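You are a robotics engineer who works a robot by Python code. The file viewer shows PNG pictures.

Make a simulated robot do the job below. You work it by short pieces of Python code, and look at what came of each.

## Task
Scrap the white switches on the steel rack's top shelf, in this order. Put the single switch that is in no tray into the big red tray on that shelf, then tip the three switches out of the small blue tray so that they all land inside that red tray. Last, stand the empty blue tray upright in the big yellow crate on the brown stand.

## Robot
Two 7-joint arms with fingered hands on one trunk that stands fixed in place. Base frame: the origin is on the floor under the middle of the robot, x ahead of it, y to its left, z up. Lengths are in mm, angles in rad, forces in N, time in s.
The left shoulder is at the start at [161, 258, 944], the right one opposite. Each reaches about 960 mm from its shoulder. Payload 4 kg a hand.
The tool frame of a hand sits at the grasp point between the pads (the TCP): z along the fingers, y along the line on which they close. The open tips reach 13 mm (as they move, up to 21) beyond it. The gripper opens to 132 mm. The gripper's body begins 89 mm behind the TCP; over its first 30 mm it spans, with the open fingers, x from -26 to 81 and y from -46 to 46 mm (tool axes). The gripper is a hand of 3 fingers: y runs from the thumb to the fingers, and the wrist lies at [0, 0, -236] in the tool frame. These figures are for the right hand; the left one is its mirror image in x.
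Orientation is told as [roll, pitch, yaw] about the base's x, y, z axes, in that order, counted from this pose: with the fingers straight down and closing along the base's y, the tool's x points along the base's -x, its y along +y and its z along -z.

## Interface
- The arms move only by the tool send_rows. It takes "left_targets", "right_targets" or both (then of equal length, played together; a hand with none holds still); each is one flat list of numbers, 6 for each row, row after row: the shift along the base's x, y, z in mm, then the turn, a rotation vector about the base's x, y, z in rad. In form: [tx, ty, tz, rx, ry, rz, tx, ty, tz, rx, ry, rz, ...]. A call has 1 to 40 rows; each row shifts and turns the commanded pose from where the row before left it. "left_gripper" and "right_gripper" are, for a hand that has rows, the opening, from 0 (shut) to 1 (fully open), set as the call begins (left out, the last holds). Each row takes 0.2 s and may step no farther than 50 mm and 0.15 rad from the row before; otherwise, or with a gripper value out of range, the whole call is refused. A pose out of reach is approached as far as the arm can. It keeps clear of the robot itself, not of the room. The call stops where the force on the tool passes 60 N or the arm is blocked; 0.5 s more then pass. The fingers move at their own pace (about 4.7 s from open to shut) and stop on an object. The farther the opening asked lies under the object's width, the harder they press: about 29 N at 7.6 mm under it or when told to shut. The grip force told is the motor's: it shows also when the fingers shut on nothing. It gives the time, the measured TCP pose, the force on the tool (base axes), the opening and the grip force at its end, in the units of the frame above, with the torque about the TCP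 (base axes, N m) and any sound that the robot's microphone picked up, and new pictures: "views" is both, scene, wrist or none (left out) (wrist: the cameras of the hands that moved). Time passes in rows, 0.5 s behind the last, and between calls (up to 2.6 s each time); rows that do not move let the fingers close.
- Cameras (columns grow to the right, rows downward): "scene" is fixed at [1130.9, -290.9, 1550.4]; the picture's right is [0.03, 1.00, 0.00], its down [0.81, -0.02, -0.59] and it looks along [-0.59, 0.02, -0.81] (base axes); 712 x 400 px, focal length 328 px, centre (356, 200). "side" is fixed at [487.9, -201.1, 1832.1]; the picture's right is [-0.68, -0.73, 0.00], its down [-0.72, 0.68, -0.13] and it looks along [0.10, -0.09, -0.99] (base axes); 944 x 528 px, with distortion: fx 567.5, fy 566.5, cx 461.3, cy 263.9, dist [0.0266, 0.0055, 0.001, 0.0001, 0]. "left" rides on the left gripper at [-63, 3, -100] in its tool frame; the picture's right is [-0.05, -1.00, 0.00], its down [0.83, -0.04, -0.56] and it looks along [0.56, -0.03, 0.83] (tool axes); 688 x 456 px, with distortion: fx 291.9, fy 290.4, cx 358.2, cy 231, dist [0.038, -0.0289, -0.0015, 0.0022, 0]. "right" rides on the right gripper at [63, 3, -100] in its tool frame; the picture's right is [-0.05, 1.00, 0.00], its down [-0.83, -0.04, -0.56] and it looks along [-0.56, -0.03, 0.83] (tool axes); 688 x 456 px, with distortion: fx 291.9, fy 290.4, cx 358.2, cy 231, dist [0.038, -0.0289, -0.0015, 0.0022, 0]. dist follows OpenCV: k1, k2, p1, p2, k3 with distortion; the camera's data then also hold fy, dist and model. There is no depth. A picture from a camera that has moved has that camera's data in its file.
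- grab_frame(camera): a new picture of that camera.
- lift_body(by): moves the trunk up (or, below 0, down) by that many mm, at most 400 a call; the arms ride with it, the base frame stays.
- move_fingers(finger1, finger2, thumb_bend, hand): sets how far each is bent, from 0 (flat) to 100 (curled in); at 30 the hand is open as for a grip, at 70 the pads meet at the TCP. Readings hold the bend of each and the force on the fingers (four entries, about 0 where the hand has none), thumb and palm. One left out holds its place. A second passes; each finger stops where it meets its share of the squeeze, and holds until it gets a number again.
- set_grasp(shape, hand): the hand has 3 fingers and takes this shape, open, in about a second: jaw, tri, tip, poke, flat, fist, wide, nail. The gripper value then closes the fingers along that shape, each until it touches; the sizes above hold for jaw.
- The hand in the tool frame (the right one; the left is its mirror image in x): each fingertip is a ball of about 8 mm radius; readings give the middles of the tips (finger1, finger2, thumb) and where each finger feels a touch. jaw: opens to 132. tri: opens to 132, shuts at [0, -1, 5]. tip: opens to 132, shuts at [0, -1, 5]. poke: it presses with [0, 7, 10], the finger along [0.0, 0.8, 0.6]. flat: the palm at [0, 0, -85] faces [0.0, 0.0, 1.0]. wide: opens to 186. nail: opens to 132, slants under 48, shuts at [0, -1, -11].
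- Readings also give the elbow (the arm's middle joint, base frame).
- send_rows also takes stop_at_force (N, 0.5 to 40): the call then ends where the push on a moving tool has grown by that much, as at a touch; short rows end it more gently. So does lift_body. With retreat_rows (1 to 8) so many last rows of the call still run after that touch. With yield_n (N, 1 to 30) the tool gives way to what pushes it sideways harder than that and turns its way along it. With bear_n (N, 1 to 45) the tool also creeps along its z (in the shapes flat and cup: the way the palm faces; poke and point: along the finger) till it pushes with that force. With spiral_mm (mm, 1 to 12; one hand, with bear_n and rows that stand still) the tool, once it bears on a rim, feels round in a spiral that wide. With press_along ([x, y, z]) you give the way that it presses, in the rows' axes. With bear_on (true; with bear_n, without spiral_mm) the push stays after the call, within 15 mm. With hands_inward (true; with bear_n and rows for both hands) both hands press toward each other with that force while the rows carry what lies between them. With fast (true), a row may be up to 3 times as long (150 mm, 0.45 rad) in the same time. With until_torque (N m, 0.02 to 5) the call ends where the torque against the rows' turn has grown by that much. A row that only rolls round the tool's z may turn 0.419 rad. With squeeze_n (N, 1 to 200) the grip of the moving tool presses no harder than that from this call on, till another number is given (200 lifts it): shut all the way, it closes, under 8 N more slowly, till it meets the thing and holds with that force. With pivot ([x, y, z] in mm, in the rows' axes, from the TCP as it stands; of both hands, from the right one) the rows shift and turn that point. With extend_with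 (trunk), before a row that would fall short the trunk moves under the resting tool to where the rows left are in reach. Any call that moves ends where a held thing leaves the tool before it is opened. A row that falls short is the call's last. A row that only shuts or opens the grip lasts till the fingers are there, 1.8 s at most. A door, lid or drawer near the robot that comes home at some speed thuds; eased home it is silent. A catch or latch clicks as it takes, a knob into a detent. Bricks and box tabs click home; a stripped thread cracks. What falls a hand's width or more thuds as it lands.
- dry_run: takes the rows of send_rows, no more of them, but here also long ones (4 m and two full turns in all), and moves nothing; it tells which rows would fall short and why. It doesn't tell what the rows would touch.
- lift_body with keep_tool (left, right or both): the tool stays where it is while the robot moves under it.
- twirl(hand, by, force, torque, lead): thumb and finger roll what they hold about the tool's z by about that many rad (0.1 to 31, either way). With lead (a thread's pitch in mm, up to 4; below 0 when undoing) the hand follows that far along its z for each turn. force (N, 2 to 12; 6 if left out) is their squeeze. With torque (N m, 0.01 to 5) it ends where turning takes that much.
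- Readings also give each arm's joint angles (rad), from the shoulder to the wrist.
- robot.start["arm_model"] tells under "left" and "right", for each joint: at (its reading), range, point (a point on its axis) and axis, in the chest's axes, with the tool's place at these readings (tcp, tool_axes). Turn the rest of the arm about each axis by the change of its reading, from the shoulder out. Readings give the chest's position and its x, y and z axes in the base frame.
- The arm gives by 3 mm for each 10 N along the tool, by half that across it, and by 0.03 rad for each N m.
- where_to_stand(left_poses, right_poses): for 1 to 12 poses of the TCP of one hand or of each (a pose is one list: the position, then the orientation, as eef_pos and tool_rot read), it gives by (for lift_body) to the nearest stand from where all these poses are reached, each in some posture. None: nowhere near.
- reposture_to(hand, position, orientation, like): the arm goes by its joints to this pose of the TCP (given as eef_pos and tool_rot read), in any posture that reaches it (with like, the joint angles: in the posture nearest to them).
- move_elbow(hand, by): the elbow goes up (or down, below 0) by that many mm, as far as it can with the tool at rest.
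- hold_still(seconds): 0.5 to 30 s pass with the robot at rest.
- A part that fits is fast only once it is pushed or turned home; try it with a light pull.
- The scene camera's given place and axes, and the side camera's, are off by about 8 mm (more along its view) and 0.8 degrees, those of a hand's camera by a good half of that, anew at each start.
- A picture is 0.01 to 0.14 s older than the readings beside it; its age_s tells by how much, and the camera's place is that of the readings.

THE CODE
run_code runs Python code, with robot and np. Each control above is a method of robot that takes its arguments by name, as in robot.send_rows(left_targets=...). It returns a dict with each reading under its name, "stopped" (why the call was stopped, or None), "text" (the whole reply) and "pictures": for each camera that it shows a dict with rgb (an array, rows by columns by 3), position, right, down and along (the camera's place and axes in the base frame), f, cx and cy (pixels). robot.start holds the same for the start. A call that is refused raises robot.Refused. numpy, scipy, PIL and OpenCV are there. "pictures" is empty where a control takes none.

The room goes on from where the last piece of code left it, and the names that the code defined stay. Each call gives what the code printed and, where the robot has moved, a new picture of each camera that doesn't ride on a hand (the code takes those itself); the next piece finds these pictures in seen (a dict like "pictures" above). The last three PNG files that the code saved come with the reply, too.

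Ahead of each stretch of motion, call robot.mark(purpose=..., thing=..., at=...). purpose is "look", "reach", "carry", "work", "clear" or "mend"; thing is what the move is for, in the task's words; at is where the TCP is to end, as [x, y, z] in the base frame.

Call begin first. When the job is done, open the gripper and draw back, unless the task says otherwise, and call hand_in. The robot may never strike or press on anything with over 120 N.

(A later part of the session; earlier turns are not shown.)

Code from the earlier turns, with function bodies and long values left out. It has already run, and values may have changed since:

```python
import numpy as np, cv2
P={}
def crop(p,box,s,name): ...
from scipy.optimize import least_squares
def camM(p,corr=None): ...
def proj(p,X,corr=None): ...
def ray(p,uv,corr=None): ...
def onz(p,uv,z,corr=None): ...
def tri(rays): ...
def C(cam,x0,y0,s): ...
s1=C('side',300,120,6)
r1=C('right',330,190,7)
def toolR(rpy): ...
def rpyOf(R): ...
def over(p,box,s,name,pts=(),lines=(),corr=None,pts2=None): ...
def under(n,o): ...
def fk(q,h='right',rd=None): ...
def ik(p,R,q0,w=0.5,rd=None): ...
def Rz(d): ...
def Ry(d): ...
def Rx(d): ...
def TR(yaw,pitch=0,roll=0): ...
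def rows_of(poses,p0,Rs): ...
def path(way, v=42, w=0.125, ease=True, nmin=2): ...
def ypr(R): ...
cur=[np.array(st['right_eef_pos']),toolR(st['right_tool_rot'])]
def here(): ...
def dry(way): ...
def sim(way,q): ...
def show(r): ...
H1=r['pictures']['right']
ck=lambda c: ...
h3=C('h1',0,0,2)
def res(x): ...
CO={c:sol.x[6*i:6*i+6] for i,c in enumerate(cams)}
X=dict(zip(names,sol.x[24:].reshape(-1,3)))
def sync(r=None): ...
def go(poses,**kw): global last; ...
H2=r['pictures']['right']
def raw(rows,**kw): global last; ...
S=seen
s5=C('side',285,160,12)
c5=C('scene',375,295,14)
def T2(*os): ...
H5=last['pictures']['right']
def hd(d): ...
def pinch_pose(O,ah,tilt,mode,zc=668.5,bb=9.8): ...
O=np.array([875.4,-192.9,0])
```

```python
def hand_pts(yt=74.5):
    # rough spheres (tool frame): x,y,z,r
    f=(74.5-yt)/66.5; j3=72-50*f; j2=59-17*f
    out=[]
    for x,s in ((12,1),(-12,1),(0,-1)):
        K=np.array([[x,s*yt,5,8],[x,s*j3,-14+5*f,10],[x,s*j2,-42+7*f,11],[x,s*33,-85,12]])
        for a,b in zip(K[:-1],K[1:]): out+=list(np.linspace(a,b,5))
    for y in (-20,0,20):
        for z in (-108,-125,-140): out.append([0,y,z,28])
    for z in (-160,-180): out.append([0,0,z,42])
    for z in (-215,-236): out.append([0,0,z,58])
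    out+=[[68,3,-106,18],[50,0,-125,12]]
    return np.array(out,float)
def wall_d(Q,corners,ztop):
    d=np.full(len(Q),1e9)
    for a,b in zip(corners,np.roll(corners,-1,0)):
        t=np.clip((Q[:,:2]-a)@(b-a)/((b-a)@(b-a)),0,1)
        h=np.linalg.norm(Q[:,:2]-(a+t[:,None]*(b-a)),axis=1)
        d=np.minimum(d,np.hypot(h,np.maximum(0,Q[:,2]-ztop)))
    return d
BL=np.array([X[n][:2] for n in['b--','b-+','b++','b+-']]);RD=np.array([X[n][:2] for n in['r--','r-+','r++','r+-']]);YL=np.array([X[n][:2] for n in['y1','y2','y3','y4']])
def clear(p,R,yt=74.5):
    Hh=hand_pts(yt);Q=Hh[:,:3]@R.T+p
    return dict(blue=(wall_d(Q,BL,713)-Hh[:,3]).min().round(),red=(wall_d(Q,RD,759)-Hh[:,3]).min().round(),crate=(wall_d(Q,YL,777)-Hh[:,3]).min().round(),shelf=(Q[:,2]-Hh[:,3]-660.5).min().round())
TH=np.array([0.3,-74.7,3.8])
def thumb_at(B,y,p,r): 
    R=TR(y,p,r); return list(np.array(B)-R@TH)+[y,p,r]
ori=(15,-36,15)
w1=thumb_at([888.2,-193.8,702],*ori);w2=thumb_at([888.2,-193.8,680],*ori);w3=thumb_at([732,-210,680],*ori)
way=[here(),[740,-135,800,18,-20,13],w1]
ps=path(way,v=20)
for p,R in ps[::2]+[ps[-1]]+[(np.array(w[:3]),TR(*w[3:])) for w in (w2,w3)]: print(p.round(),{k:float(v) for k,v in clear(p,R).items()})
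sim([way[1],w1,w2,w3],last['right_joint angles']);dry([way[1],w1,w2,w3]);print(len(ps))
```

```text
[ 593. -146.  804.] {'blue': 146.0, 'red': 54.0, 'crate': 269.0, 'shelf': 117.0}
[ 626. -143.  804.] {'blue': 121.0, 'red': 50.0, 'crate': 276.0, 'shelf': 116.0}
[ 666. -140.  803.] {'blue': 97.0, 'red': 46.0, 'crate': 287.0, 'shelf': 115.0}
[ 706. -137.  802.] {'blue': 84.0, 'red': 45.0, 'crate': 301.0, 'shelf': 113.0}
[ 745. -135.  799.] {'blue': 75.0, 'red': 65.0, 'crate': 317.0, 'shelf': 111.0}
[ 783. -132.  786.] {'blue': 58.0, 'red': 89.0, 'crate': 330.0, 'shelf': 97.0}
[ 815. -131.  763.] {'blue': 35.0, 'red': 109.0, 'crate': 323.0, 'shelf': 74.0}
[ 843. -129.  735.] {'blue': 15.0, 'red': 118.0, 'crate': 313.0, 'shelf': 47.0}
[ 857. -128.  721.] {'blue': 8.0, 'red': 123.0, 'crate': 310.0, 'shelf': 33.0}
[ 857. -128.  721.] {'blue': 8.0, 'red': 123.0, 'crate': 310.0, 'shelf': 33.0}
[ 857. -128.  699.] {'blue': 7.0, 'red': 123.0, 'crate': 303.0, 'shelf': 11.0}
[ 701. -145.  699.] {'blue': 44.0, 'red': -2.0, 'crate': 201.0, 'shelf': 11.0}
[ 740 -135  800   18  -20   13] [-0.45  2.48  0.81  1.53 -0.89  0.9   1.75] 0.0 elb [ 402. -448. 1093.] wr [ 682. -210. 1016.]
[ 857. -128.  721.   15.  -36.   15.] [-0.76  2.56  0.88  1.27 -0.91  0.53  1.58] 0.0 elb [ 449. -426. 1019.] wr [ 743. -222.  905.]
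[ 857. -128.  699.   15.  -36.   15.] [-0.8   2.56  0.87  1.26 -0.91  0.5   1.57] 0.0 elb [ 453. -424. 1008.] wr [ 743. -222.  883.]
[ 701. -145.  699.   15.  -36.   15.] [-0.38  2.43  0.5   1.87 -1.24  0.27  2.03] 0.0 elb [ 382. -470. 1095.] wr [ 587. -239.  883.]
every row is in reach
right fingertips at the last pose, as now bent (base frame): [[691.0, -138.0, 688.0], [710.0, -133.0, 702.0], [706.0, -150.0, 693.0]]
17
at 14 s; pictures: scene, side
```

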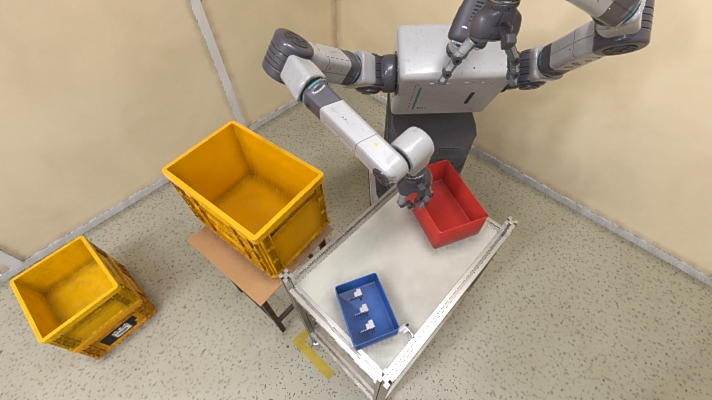

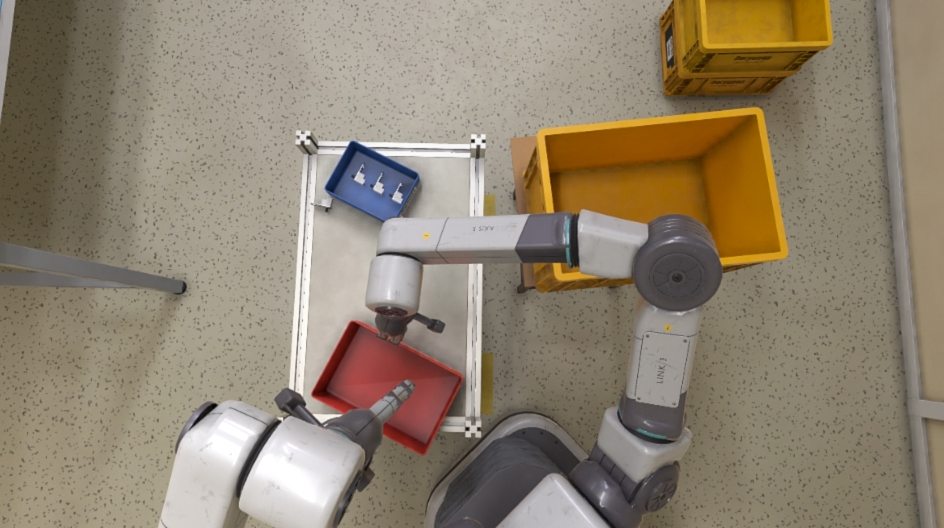

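```python
ori=(15,-39,15)
w1=thumb_at([888.2,-193.0,703],*ori)
ps=path([here(),[740,-135,800,18,-20,13],w1],v=17)
print(len(ps),clear(*ps[-1]))
robot.mark(purpose='mend',thing='the single white switch that slipped onto the shelf',at=[float(round(v)) for v in w1[:3]])
r=go(ps,right_gripper=1.0,views='both')
H6=r['pictures']['right'];P['h6']=H6;CO['h6']=CO['right']
crop(H6,(0,0,688,456),2,'a.png');crop(r['pictures']['scene'],(375,285,445,355),12,'b.png')
```

```text
20 {'blue': np.float64(9.0), 'red': np.float64(121.0), 'crate': np.float64(300.0), 'shelf': np.float64(34.0)}
stopped None
clock 18.7
right_eef_pos [856.2, -128.2, 720.5]
right_tool_rot [0.266, -0.678, 0.256]
right_ft_force [0.3, -0.1, 0.0]
right_wrist_torque [0.01, 0.02, 0.01]
right_opening 131.5
right_grasp_force 0.0
right_bend [30.0, 30.0, 30.0]
right_finger forces [0.0, 0.0, 0.0, 0.0, 0.1, 0.0]
right_fingertips [[11.7, 74.4, 4.9], [-12.1, 74.4, 5.3], [0.1, -75.6, 3.9]]
right_joint angles [-0.757, 2.513, 0.901, 1.339, -1.009, 0.482, 1.641]
right_elbow [439.4, -436.7, 1017.4]
chest position [133.6, -1.4, 959.8]
right joints allow a turn about the tool's z of [1.396, -4.712]
at 19 s; pictures: scene, side, a.png, b.png
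```

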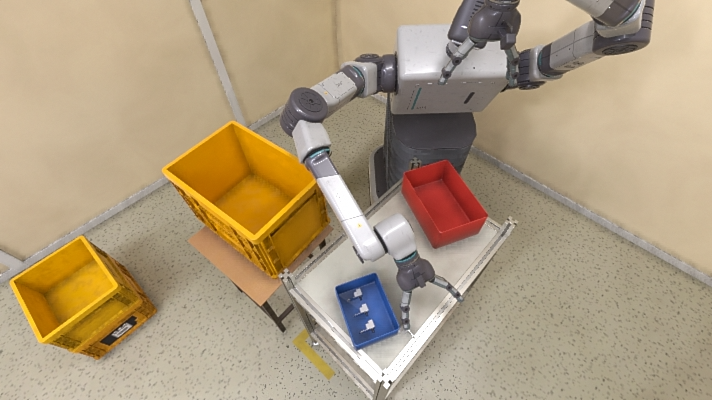

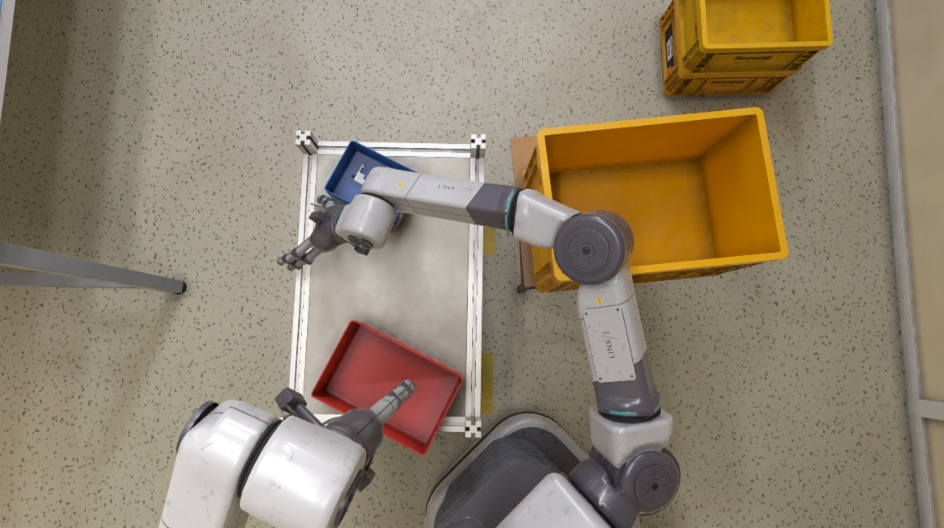

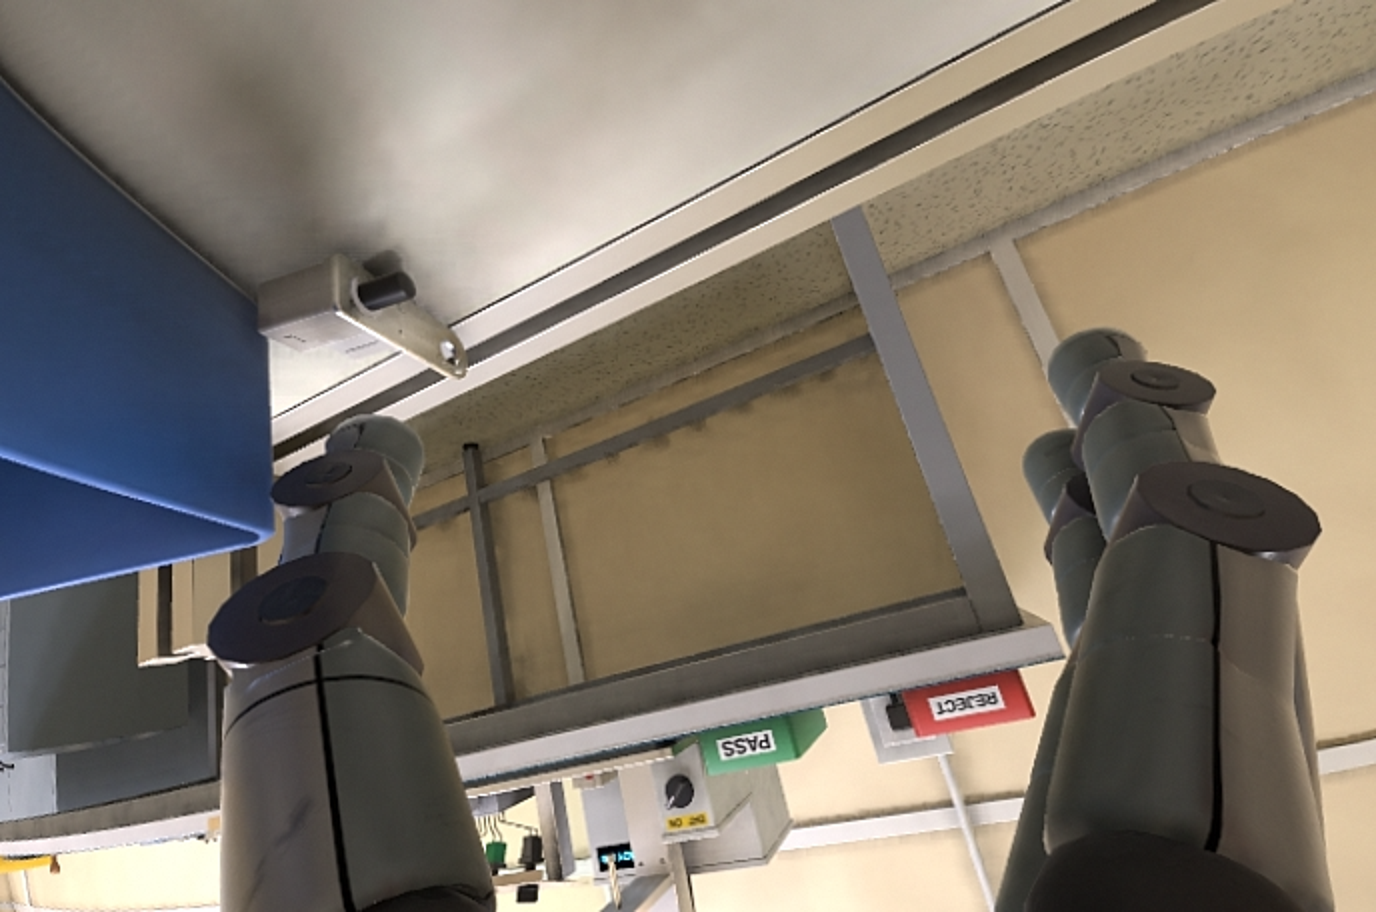

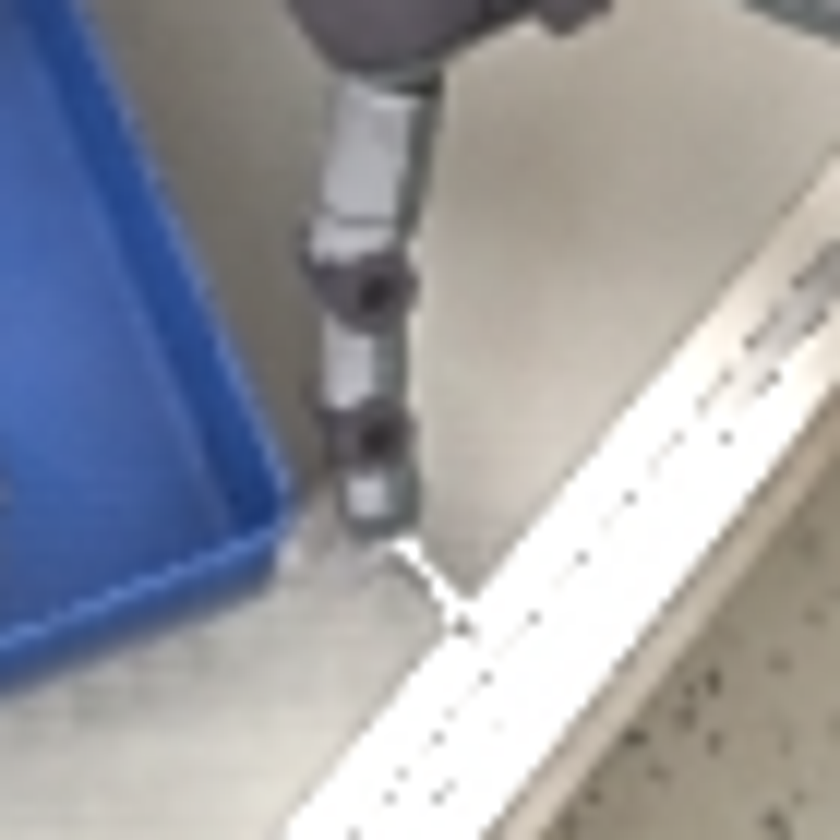

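```python
Rt=cur[1];pt=cur[0];B=pt+Rt@TH;print(B)
def sw_lines(O,ah,z=672.5,m=1):
    a=hd(ah);b=hd(ah-90*m);O=np.r_[O[:2],z]
    L=[[O+i*a+j*b for i,j in [(42,0),(0,0),(-0.5,21.3),(10.5,21.3),(10.5,15),(19.5,15),(19.5,1.5),(42,1.5)]]]
    L.append([O,O-[0,0,12],O+21.3*b-[0,0,12]]);return L
over(H6,(110,110,250,260),7,'a.png',[B,[B[0],B[1],672.5]],sw_lines(O,34.5),CO['right'])
over(last['pictures']['scene'],(375,285,445,355),12,'b.png',[B,[B[0],B[1],672.5]],sw_lines(O,34.5),CO['scene'])
crop(H6,(120,115,240,200),10,'c.png')
```

```text
[ 888.111 -193.316  702.163]
at 19 s; pictures: a.png, b.png, c.png
```

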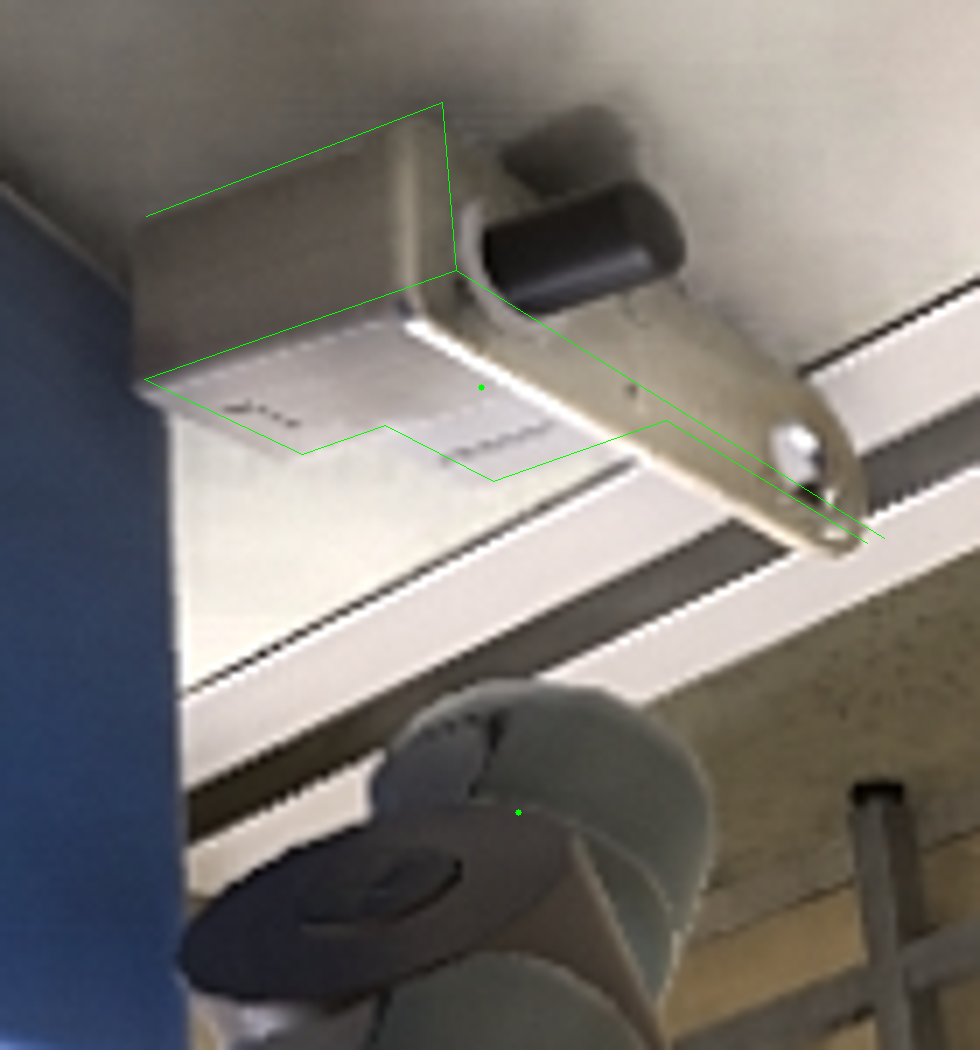

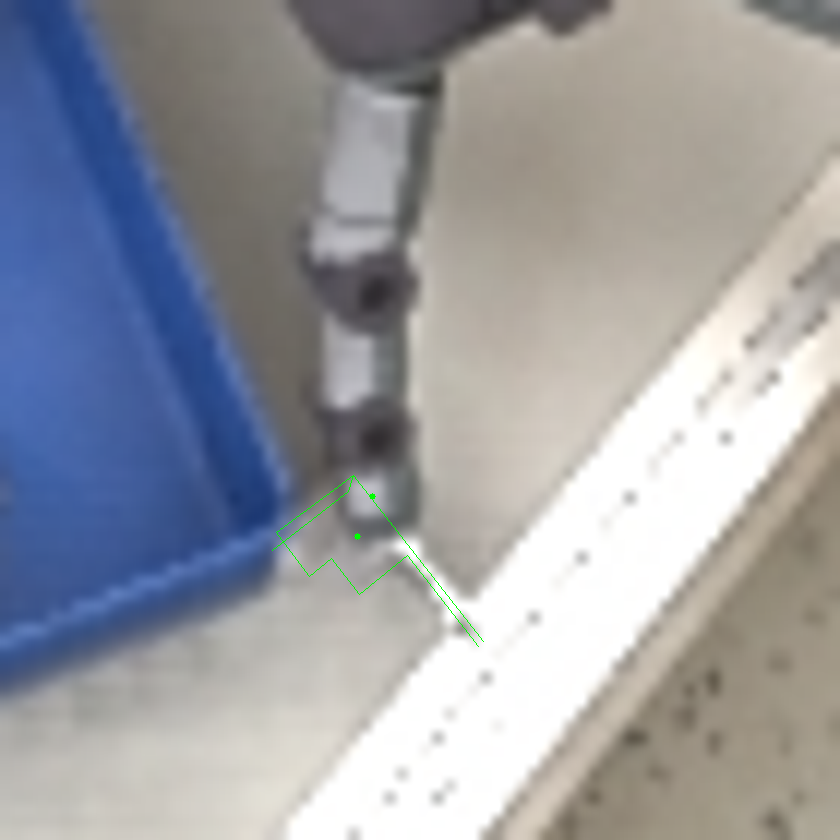

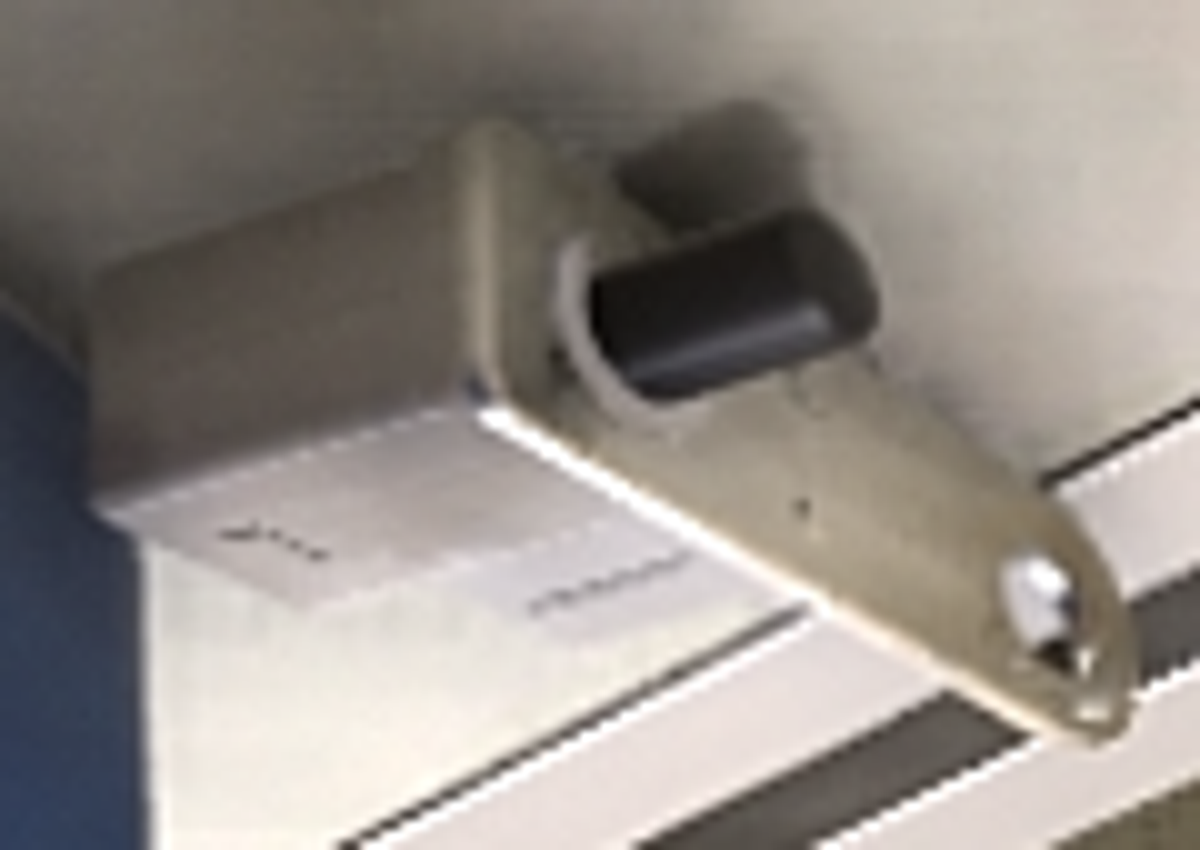

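```python
robot.mark(purpose='mend',thing='the single white switch that slipped onto the shelf',at=[859,-130,698])
r=raw([(1.6,-1,-4.5),(1.6,-1,-4.5),(0,0,-4.5),(0,0,-2.5)]+[(0,0,-1)]*10,stop_at_force=2.0,views='wrist')
H7=r['pictures']['right'];crop(H7,(90,140,270,280),6,'a.png');print(cur[0]+cur[1]@TH)
```

```text
stopped stopped in row 10 (right hand): the force on the tool changed by as much as was asked; the commanded pose now lies on the row's line, as far along as the tool got
clock 21.1
right_eef_pos [859.4, -130.3, 700.9]
right_tool_rot [0.263, -0.678, 0.259]
right_ft_force [0.4, -0.5, -0.1]
right_wrist_torque [-0.03, 0.0, 0.04]
right_opening 131.5
right_grasp_force 0.1
right_bend [30.0, 30.0, 30.0]
right_finger forces [0.0, 0.0, 0.0, 0.0, 0.5, 0.0]
right_fingertips [[11.7, 74.4, 4.9], [-12.1, 74.4, 5.3], [0.1, -75.6, 3.9]]
right_joint angles [-0.791, 2.525, 0.894, 1.316, -1.0, 0.454, 1.618]
right_elbow [442.9, -434.3, 1008.4]
chest position [133.5, -1.4, 959.8]
right_touch [None, None, [5.1, -83.6, 11.3]]
right joints allow a turn about the tool's z of [1.396, -4.712]
stopped in row 10 (right hand) the force on the tool changed by as much as was asked; the commanded pose now lies on the row's line, as far along as the tool got
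[ 891.395 -195.421  682.729]
at 21 s; pictures: scene, side, a.png
```

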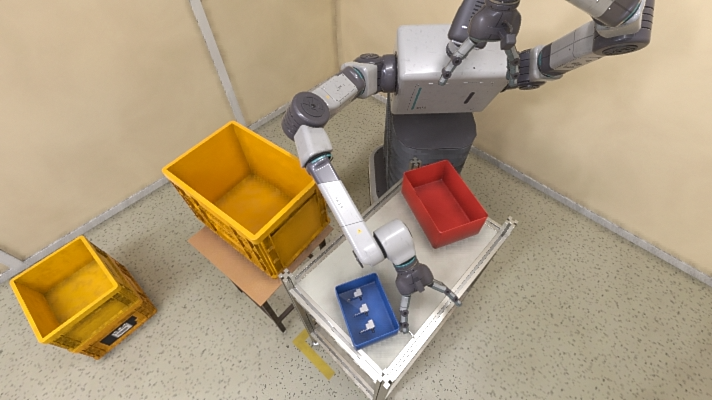

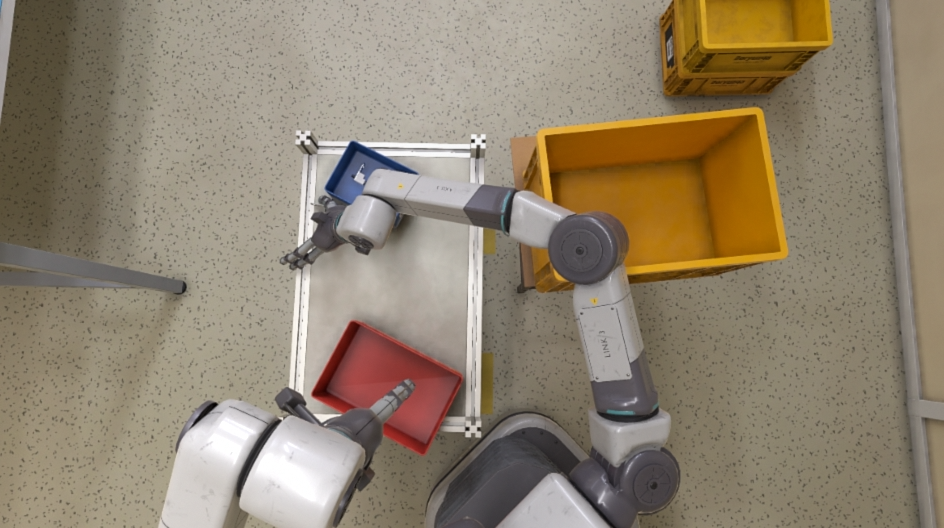

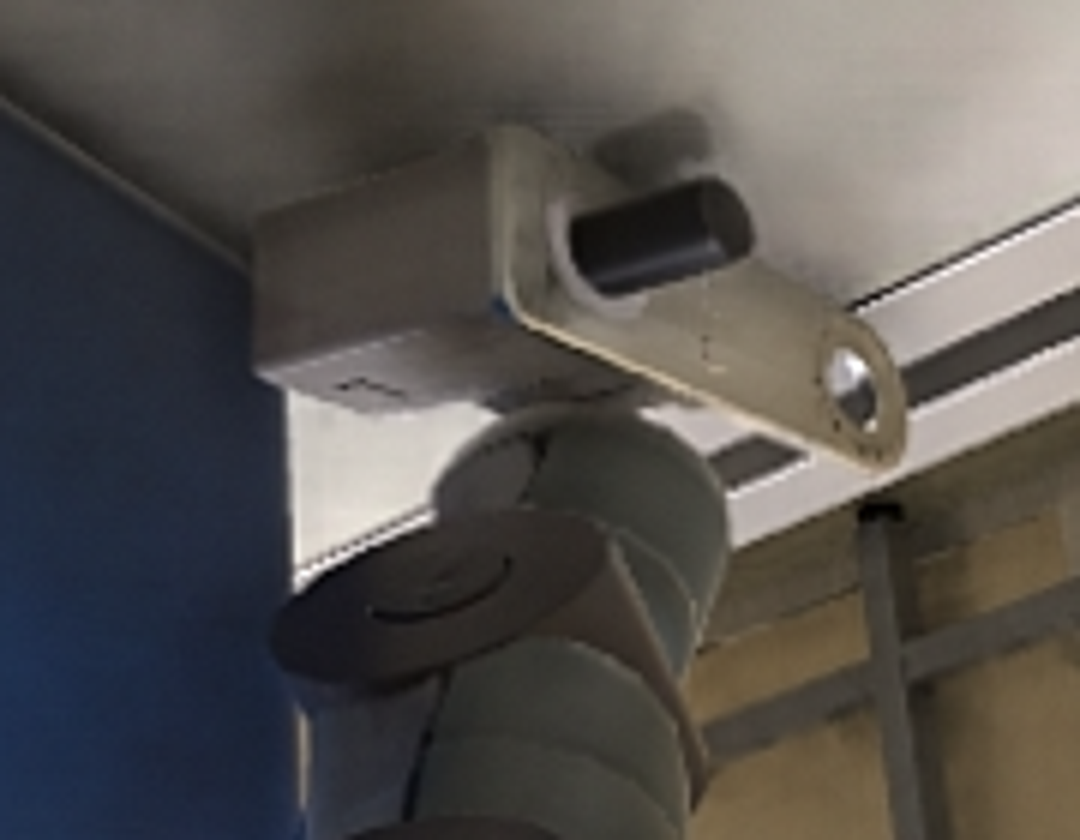

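```python
P['h7']=H7;CO['h7']=CO['right'];k7=C('h7',90,140,6)
Rt=cur[1];pt=cur[0]
mp=[((0,21.3,12.3),k7(252,372)),((0,21.3,1),k7(255,215)),((11.1,21.3,12.3),k7(372,417)),((11.1,15.3,12.3),k7(472,397)),((0.5,0,13.5),k7(512,320)),((0.5,0,0),k7(495,120)),((42.5,0,6.8),k7(907,415))]
def fit_sw(mp,x0,zfix=None):
    def f(x):
        r=[]
        for (a,b,h),(c,uv) in mp: r+=list(proj(P[c],x[:3]+a*hd(x[3])+b*hd(x[3]-90)+[0,0,h],CO[c])[0]-uv)
        if zfix: r.append((x[2]-zfix)*3)
        return r
    s=least_squares(f,x0);return s.x,np.abs(s.fun).max()
for zf in (None,660):
    x,e=fit_sw(mp,np.array([875,-193,660,34.]),zf);print(x,e)
    M=np.array([hd(x[3]),hd(x[3]-90),[0,0,1]])
    print(' nail',M@(pt+Rt@[5.1,-82.8,11.3]-x[:3]),' ball',M@(pt+Rt@TH-x[:3]))
    t,v=ray(H7,k7(587,540)[1],CO['right']);Bv=t+v*np.dot(pt+Rt@TH-t,v);print(' ball seen',M@(Bv-x[:3]))
```

```text
[ 877.933 -196.084  659.243   36.108] 3.516414126727142
 nail [11.117 13.64  13.195]  ball [11.266  7.398 23.486]
 ball seen [12.667  6.997 25.518]
[ 876.782 -195.893  659.881   36.04 ] 3.467231964479396
 nail [11.951 14.459 12.556]  ball [12.093  8.216 22.848]
 ball seen [13.493  7.813 24.879]
at 21 s; pictures: none, as the robot has not moved
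```

```python
r=raw([(1.5,-0.3,1.5),(2.7,-0.5,0)]+[(0,0,-0.8)]*8,stop_at_force=2.0,views='wrist')
H8=r['pictures']['right'];crop(H8,(90,140,270,280),6,'a.png');print(cur[0]+cur[1]@TH)
```

```text
stopped stopped in row 10 (right hand): the force on the tool changed by as much as was asked; the commanded pose now lies on the row's line, as far along as the tool got
clock 23.8
right_eef_pos [864.3, -130.2, 699.9]
right_tool_rot [0.263, -0.678, 0.259]
right_ft_force [0.3, -0.2, 0.5]
right_wrist_torque [-0.15, -0.02, -0.01]
right_opening 131.5
right_grasp_force 0.0
right_bend [30.0, 30.0, 30.0]
right_finger forces [0.0, 0.0, 0.0, 0.1, 1.7, 0.0]
right_fingertips [[11.7, 74.4, 4.9], [-12.1, 74.4, 5.3], [0.1, -75.6, 3.9]]
right_joint angles [-0.805, 2.531, 0.901, 1.297, -0.986, 0.456, 1.599]
right_elbow [448.7, -434.3, 1003.6]
chest position [133.4, -1.4, 959.8]
right_touch [None, None, [4.4, -76.2, 10.0]]
right joints allow a turn about the tool's z of [1.396, -4.712]
stopped in row 10 (right hand) the force on the tool changed by as much as was asked; the commanded pose now lies on the row's line, as far along as the tool got
[ 896.295 -195.321  681.729]
at 24 s; pictures: scene, side, a.png
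```

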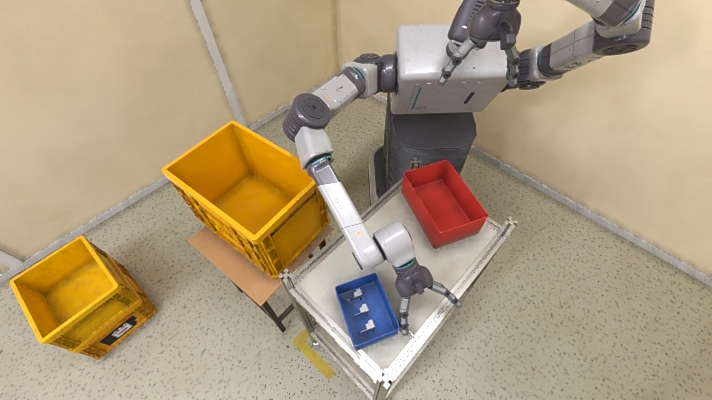

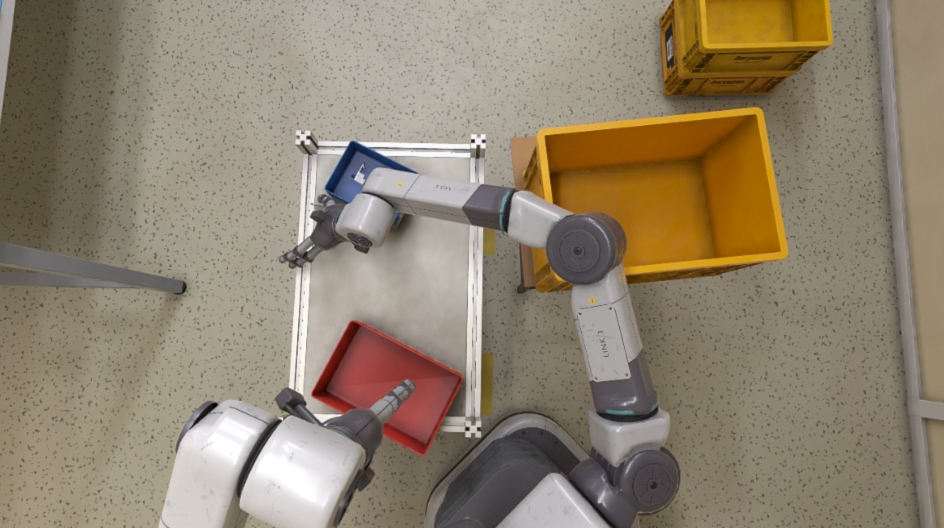

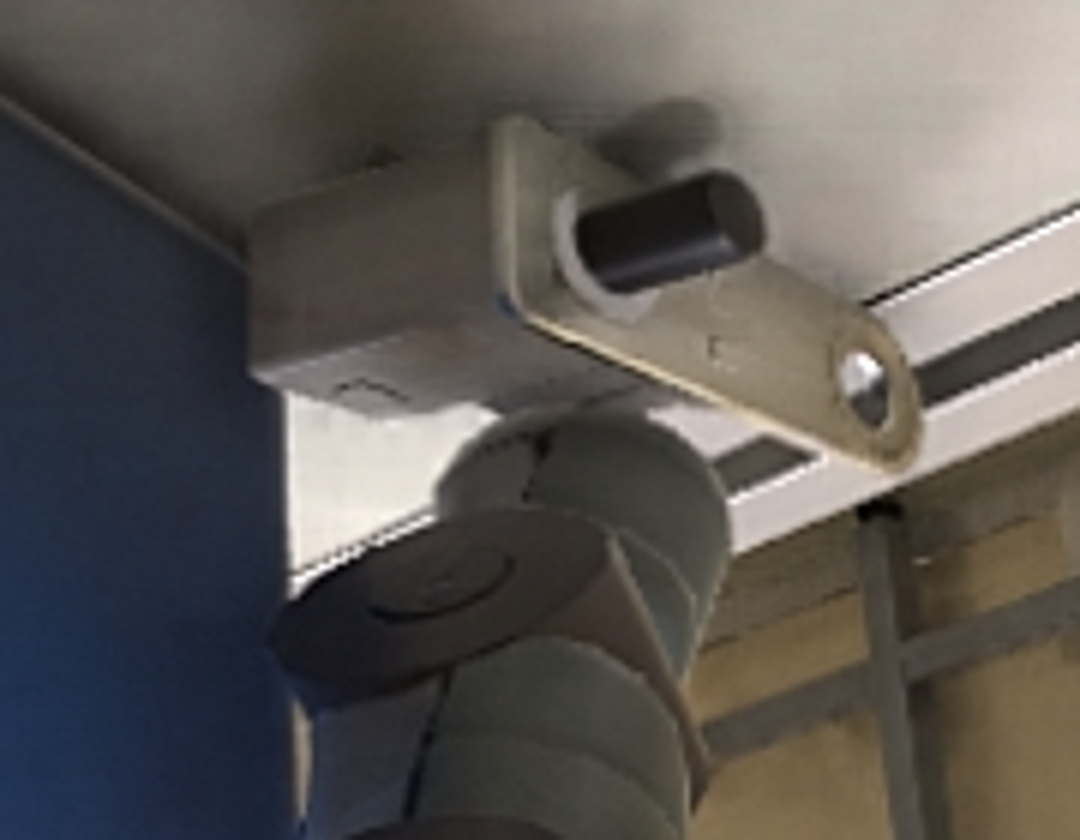

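```python
robot.mark(purpose='mend',thing='the single white switch, slid clear of the blue tray and the edge',at=[715,-150,700])
d=hd(184)
r=raw([d*s for s in (2,3,5,6,6,6)],bear_n=2.5,press_along=[0,0,-1],views='wrist')
H9=r['pictures']['right'];crop(H9,(90,140,270,280),6,'a.png');print(cur[0]+cur[1]@TH)
```

```text
stopped None
clock 25.5
right_eef_pos [835.5, -133.2, 698.5]
right_tool_rot [0.259, -0.683, 0.263]
right_ft_force [1.4, 0.3, 2.1]
right_wrist_torque [-0.17, -0.12, 0.11]
right_opening 131.9
right_grasp_force 0.0
right_bend [30.0, 30.0, 30.0]
right_finger forces [0.0, 0.0, 0.1, 0.0, 3.1, 0.0]
right_fingertips [[11.7, 74.4, 4.9], [-12.1, 74.4, 5.3], [0.1, -75.6, 3.9]]
right_joint angles [-0.73, 2.492, 0.829, 1.421, -1.04, 0.405, 1.682]
right_elbow [434.4, -445.4, 1022.8]
chest position [133.2, -1.4, 959.9]
right_touch [None, None, [5.2, -78.2, 9.0]]
right joints allow a turn about the tool's z of [1.396, -4.712]
[ 867.693 -198.304  680.621]
at 25 s; pictures: scene, side, a.png
```

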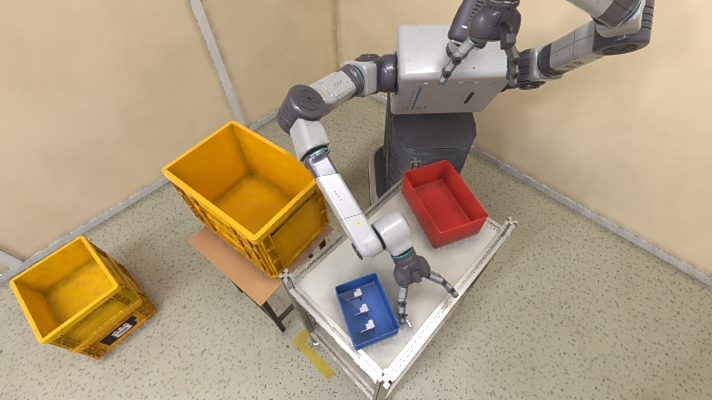

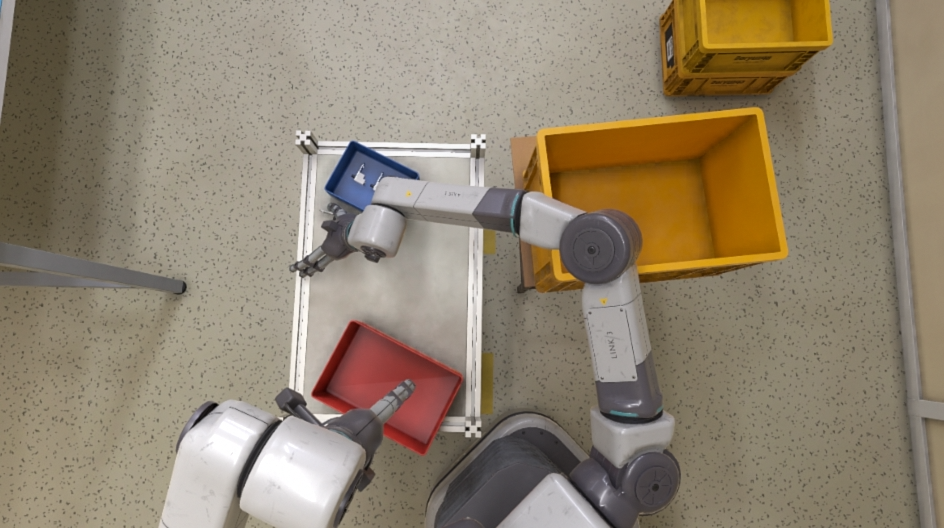

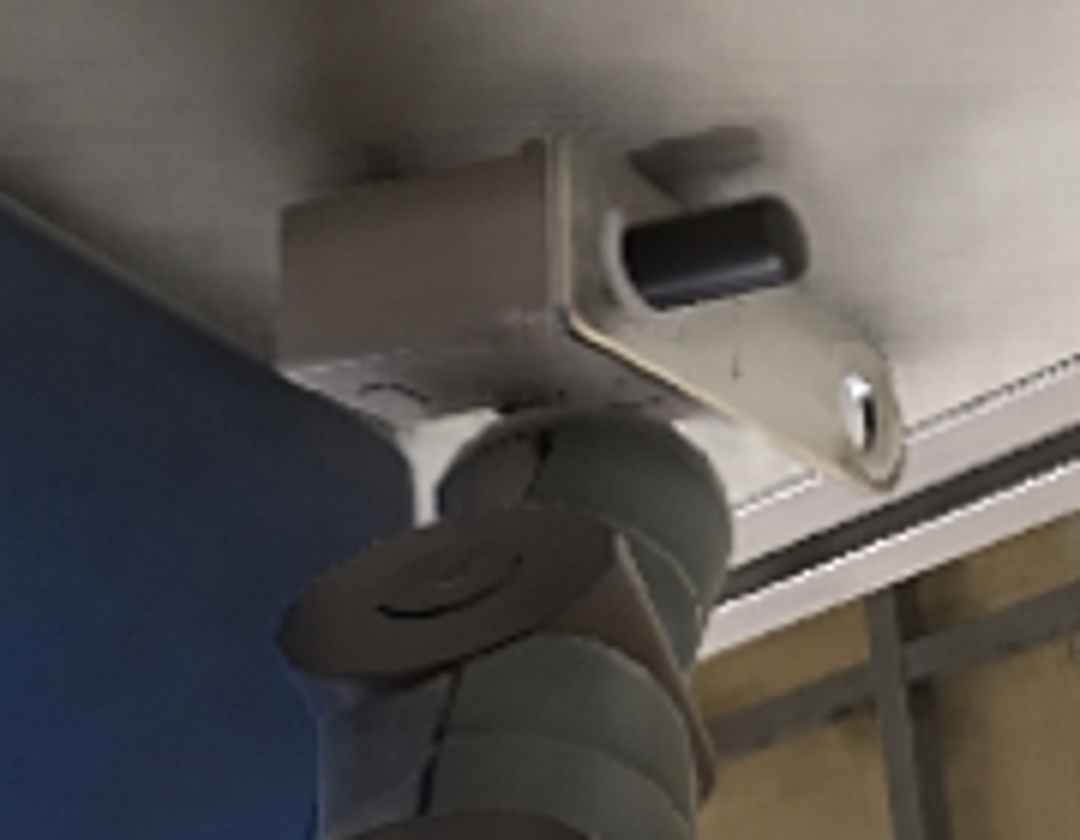

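```python
for B in ([745,-222,680.5],[738,-222,680.5],[730,-228,680.5]):
    for o in [(15,-39,15),(15,-30,15),(15,-25,15),(8,-30,15)]:
        w=thumb_at(B,*o);print(B,o,{k:float(v) for k,v in clear(np.array(w[:3]),TR(*o)).items()})
w3=thumb_at([738,-222,680.5],15,-29,15)
way=[w3,[735,-222,720,60,-10,0],[735,-222,715,115,0,0],[735,-222,670,115,0,0]]
sim(way,last['right_joint angles']);dry(way)
```

```text
[745, -222, 680.5] (15, -39, 15) {'blue': 28.0, 'red': 15.0, 'crate': 189.0, 'shelf': 11.0}
[745, -222, 680.5] (15, -30, 15) {'blue': 28.0, 'red': 17.0, 'crate': 222.0, 'shelf': 11.0}
[745, -222, 680.5] (15, -25, 15) {'blue': 28.0, 'red': 19.0, 'crate': 240.0, 'shelf': 11.0}
[745, -222, 680.5] (8, -30, 15) {'blue': 29.0, 'red': 26.0, 'crate': 232.0, 'shelf': 11.0}
[738, -222, 680.5] (15, -39, 15) {'blue': 31.0, 'red': 10.0, 'crate': 185.0, 'shelf': 11.0}
[738, -222, 680.5] (15, -30, 15) {'blue': 31.0, 'red': 12.0, 'crate': 218.0, 'shelf': 11.0}
[738, -222, 680.5] (15, -25, 15) {'blue': 30.0, 'red': 14.0, 'crate': 236.0, 'shelf': 11.0}
[738, -222, 680.5] (8, -30, 15) {'blue': 32.0, 'red': 20.0, 'crate': 228.0, 'shelf': 11.0}
[730, -228, 680.5] (15, -39, 15) {'blue': 31.0, 'red': 11.0, 'crate': 177.0, 'shelf': 11.0}
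[730, -228, 680.5] (15, -30, 15) {'blue': 30.0, 'red': 11.0, 'crate': 210.0, 'shelf': 11.0}
[730, -228, 680.5] (15, -25, 15) {'blue': 29.0, 'red': 12.0, 'crate': 228.0, 'shelf': 11.0}
[730, -228, 680.5] (8, -30, 15) {'blue': 31.0, 'red': 16.0, 'crate': 219.0, 'shelf': 11.0}
[ 709. -156.  701.   15.  -29.   15.] [-0.49  2.35  0.66  1.77 -1.14  0.51  1.89] 0.0 elb [ 385. -486. 1065.] wr [ 618. -244.  900.]
[ 735 -222  720   60  -10    0] [-0.59  2.45  0.79  1.41 -0.99  1.09  0.97] 0.0 elb [ 415. -457. 1057.] wr [ 714. -258.  953.]
[ 735 -222  715  115    0    0] [-0.65  2.55  0.86  1.3  -1.08  1.26  0.07] 0.0 elb [ 438. -428. 1050.] wr [ 735. -222.  951.]
[ 735 -222  670  115    0    0] [-0.72  2.56  0.84  1.29 -1.1   1.19  0.07] 0.0 elb [ 446. -425. 1031.] wr [ 735. -222.  906.]
every row is in reach
right fingertips at the last pose, as now bent (base frame): [[673.0, -263.0, 665.0], [663.0, -241.0, 665.0], [803.0, -190.0, 665.0]]
at 25 s; pictures: scene, side
```

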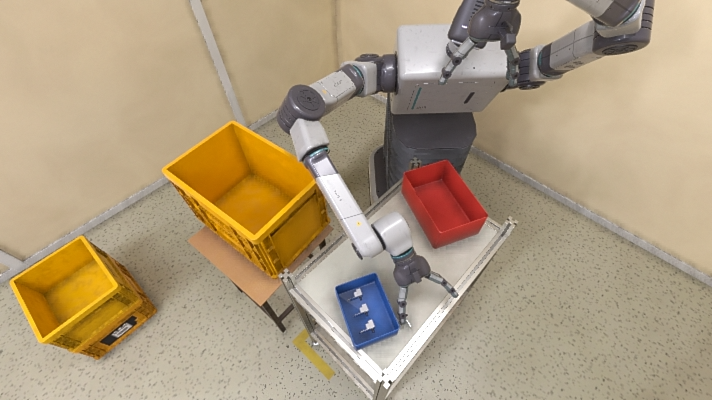

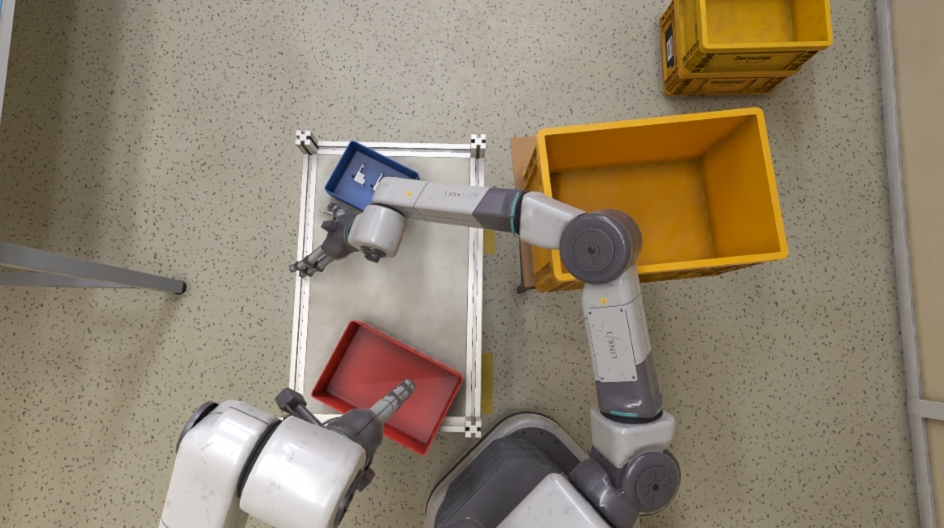

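```python
B0=cur[0]+cur[1]@TH
D=np.array([743,-224,B0[2]])-B0
k=np.array([4,7,9,10,10,10,10,10,10,10,10,10,8,6,3.]);k/=k.sum()
r=raw([D*s for s in k],bear_n=2.5,press_along=[0,0,-1],views='both')
H10=r['pictures']['right'];crop(H10,(90,140,270,280),6,'a.png');print(cur[0]+cur[1]@TH)
crop(H10,(0,0,688,456),2,'b.png');crop(r['pictures']['scene'],(350,240,440,310),12,'c.png')
```

```text
stopped None
clock 28.8
right_eef_pos [710.7, -158.9, 698.6]
right_tool_rot [0.26, -0.682, 0.264]
right_ft_force [1.9, 0.1, 2.6]
right_wrist_torque [-0.17, -0.09, 0.07]
right_opening 131.6
right_grasp_force 0.1
right_bend [30.0, 30.0, 30.0]
right_finger forces [0.0, 0.1, 0.0, 0.0, 2.6, 0.0]
right_fingertips [[11.7, 74.4, 4.9], [-12.1, 74.4, 5.3], [0.1, -75.6, 3.9]]
right_joint angles [-0.353, 2.402, 0.468, 1.881, -1.286, 0.218, 2.039]
right_elbow [373.3, -477.1, 1097.4]
chest position [132.8, -1.5, 959.9]
right_touch [None, None, [5.2, -77.4, 10.2]]
right joints allow a turn about the tool's z of [3.491, -5.061]
[ 742.978 -223.943  680.652]
at 29 s; pictures: scene, side, a.png, b.png, c.png
```

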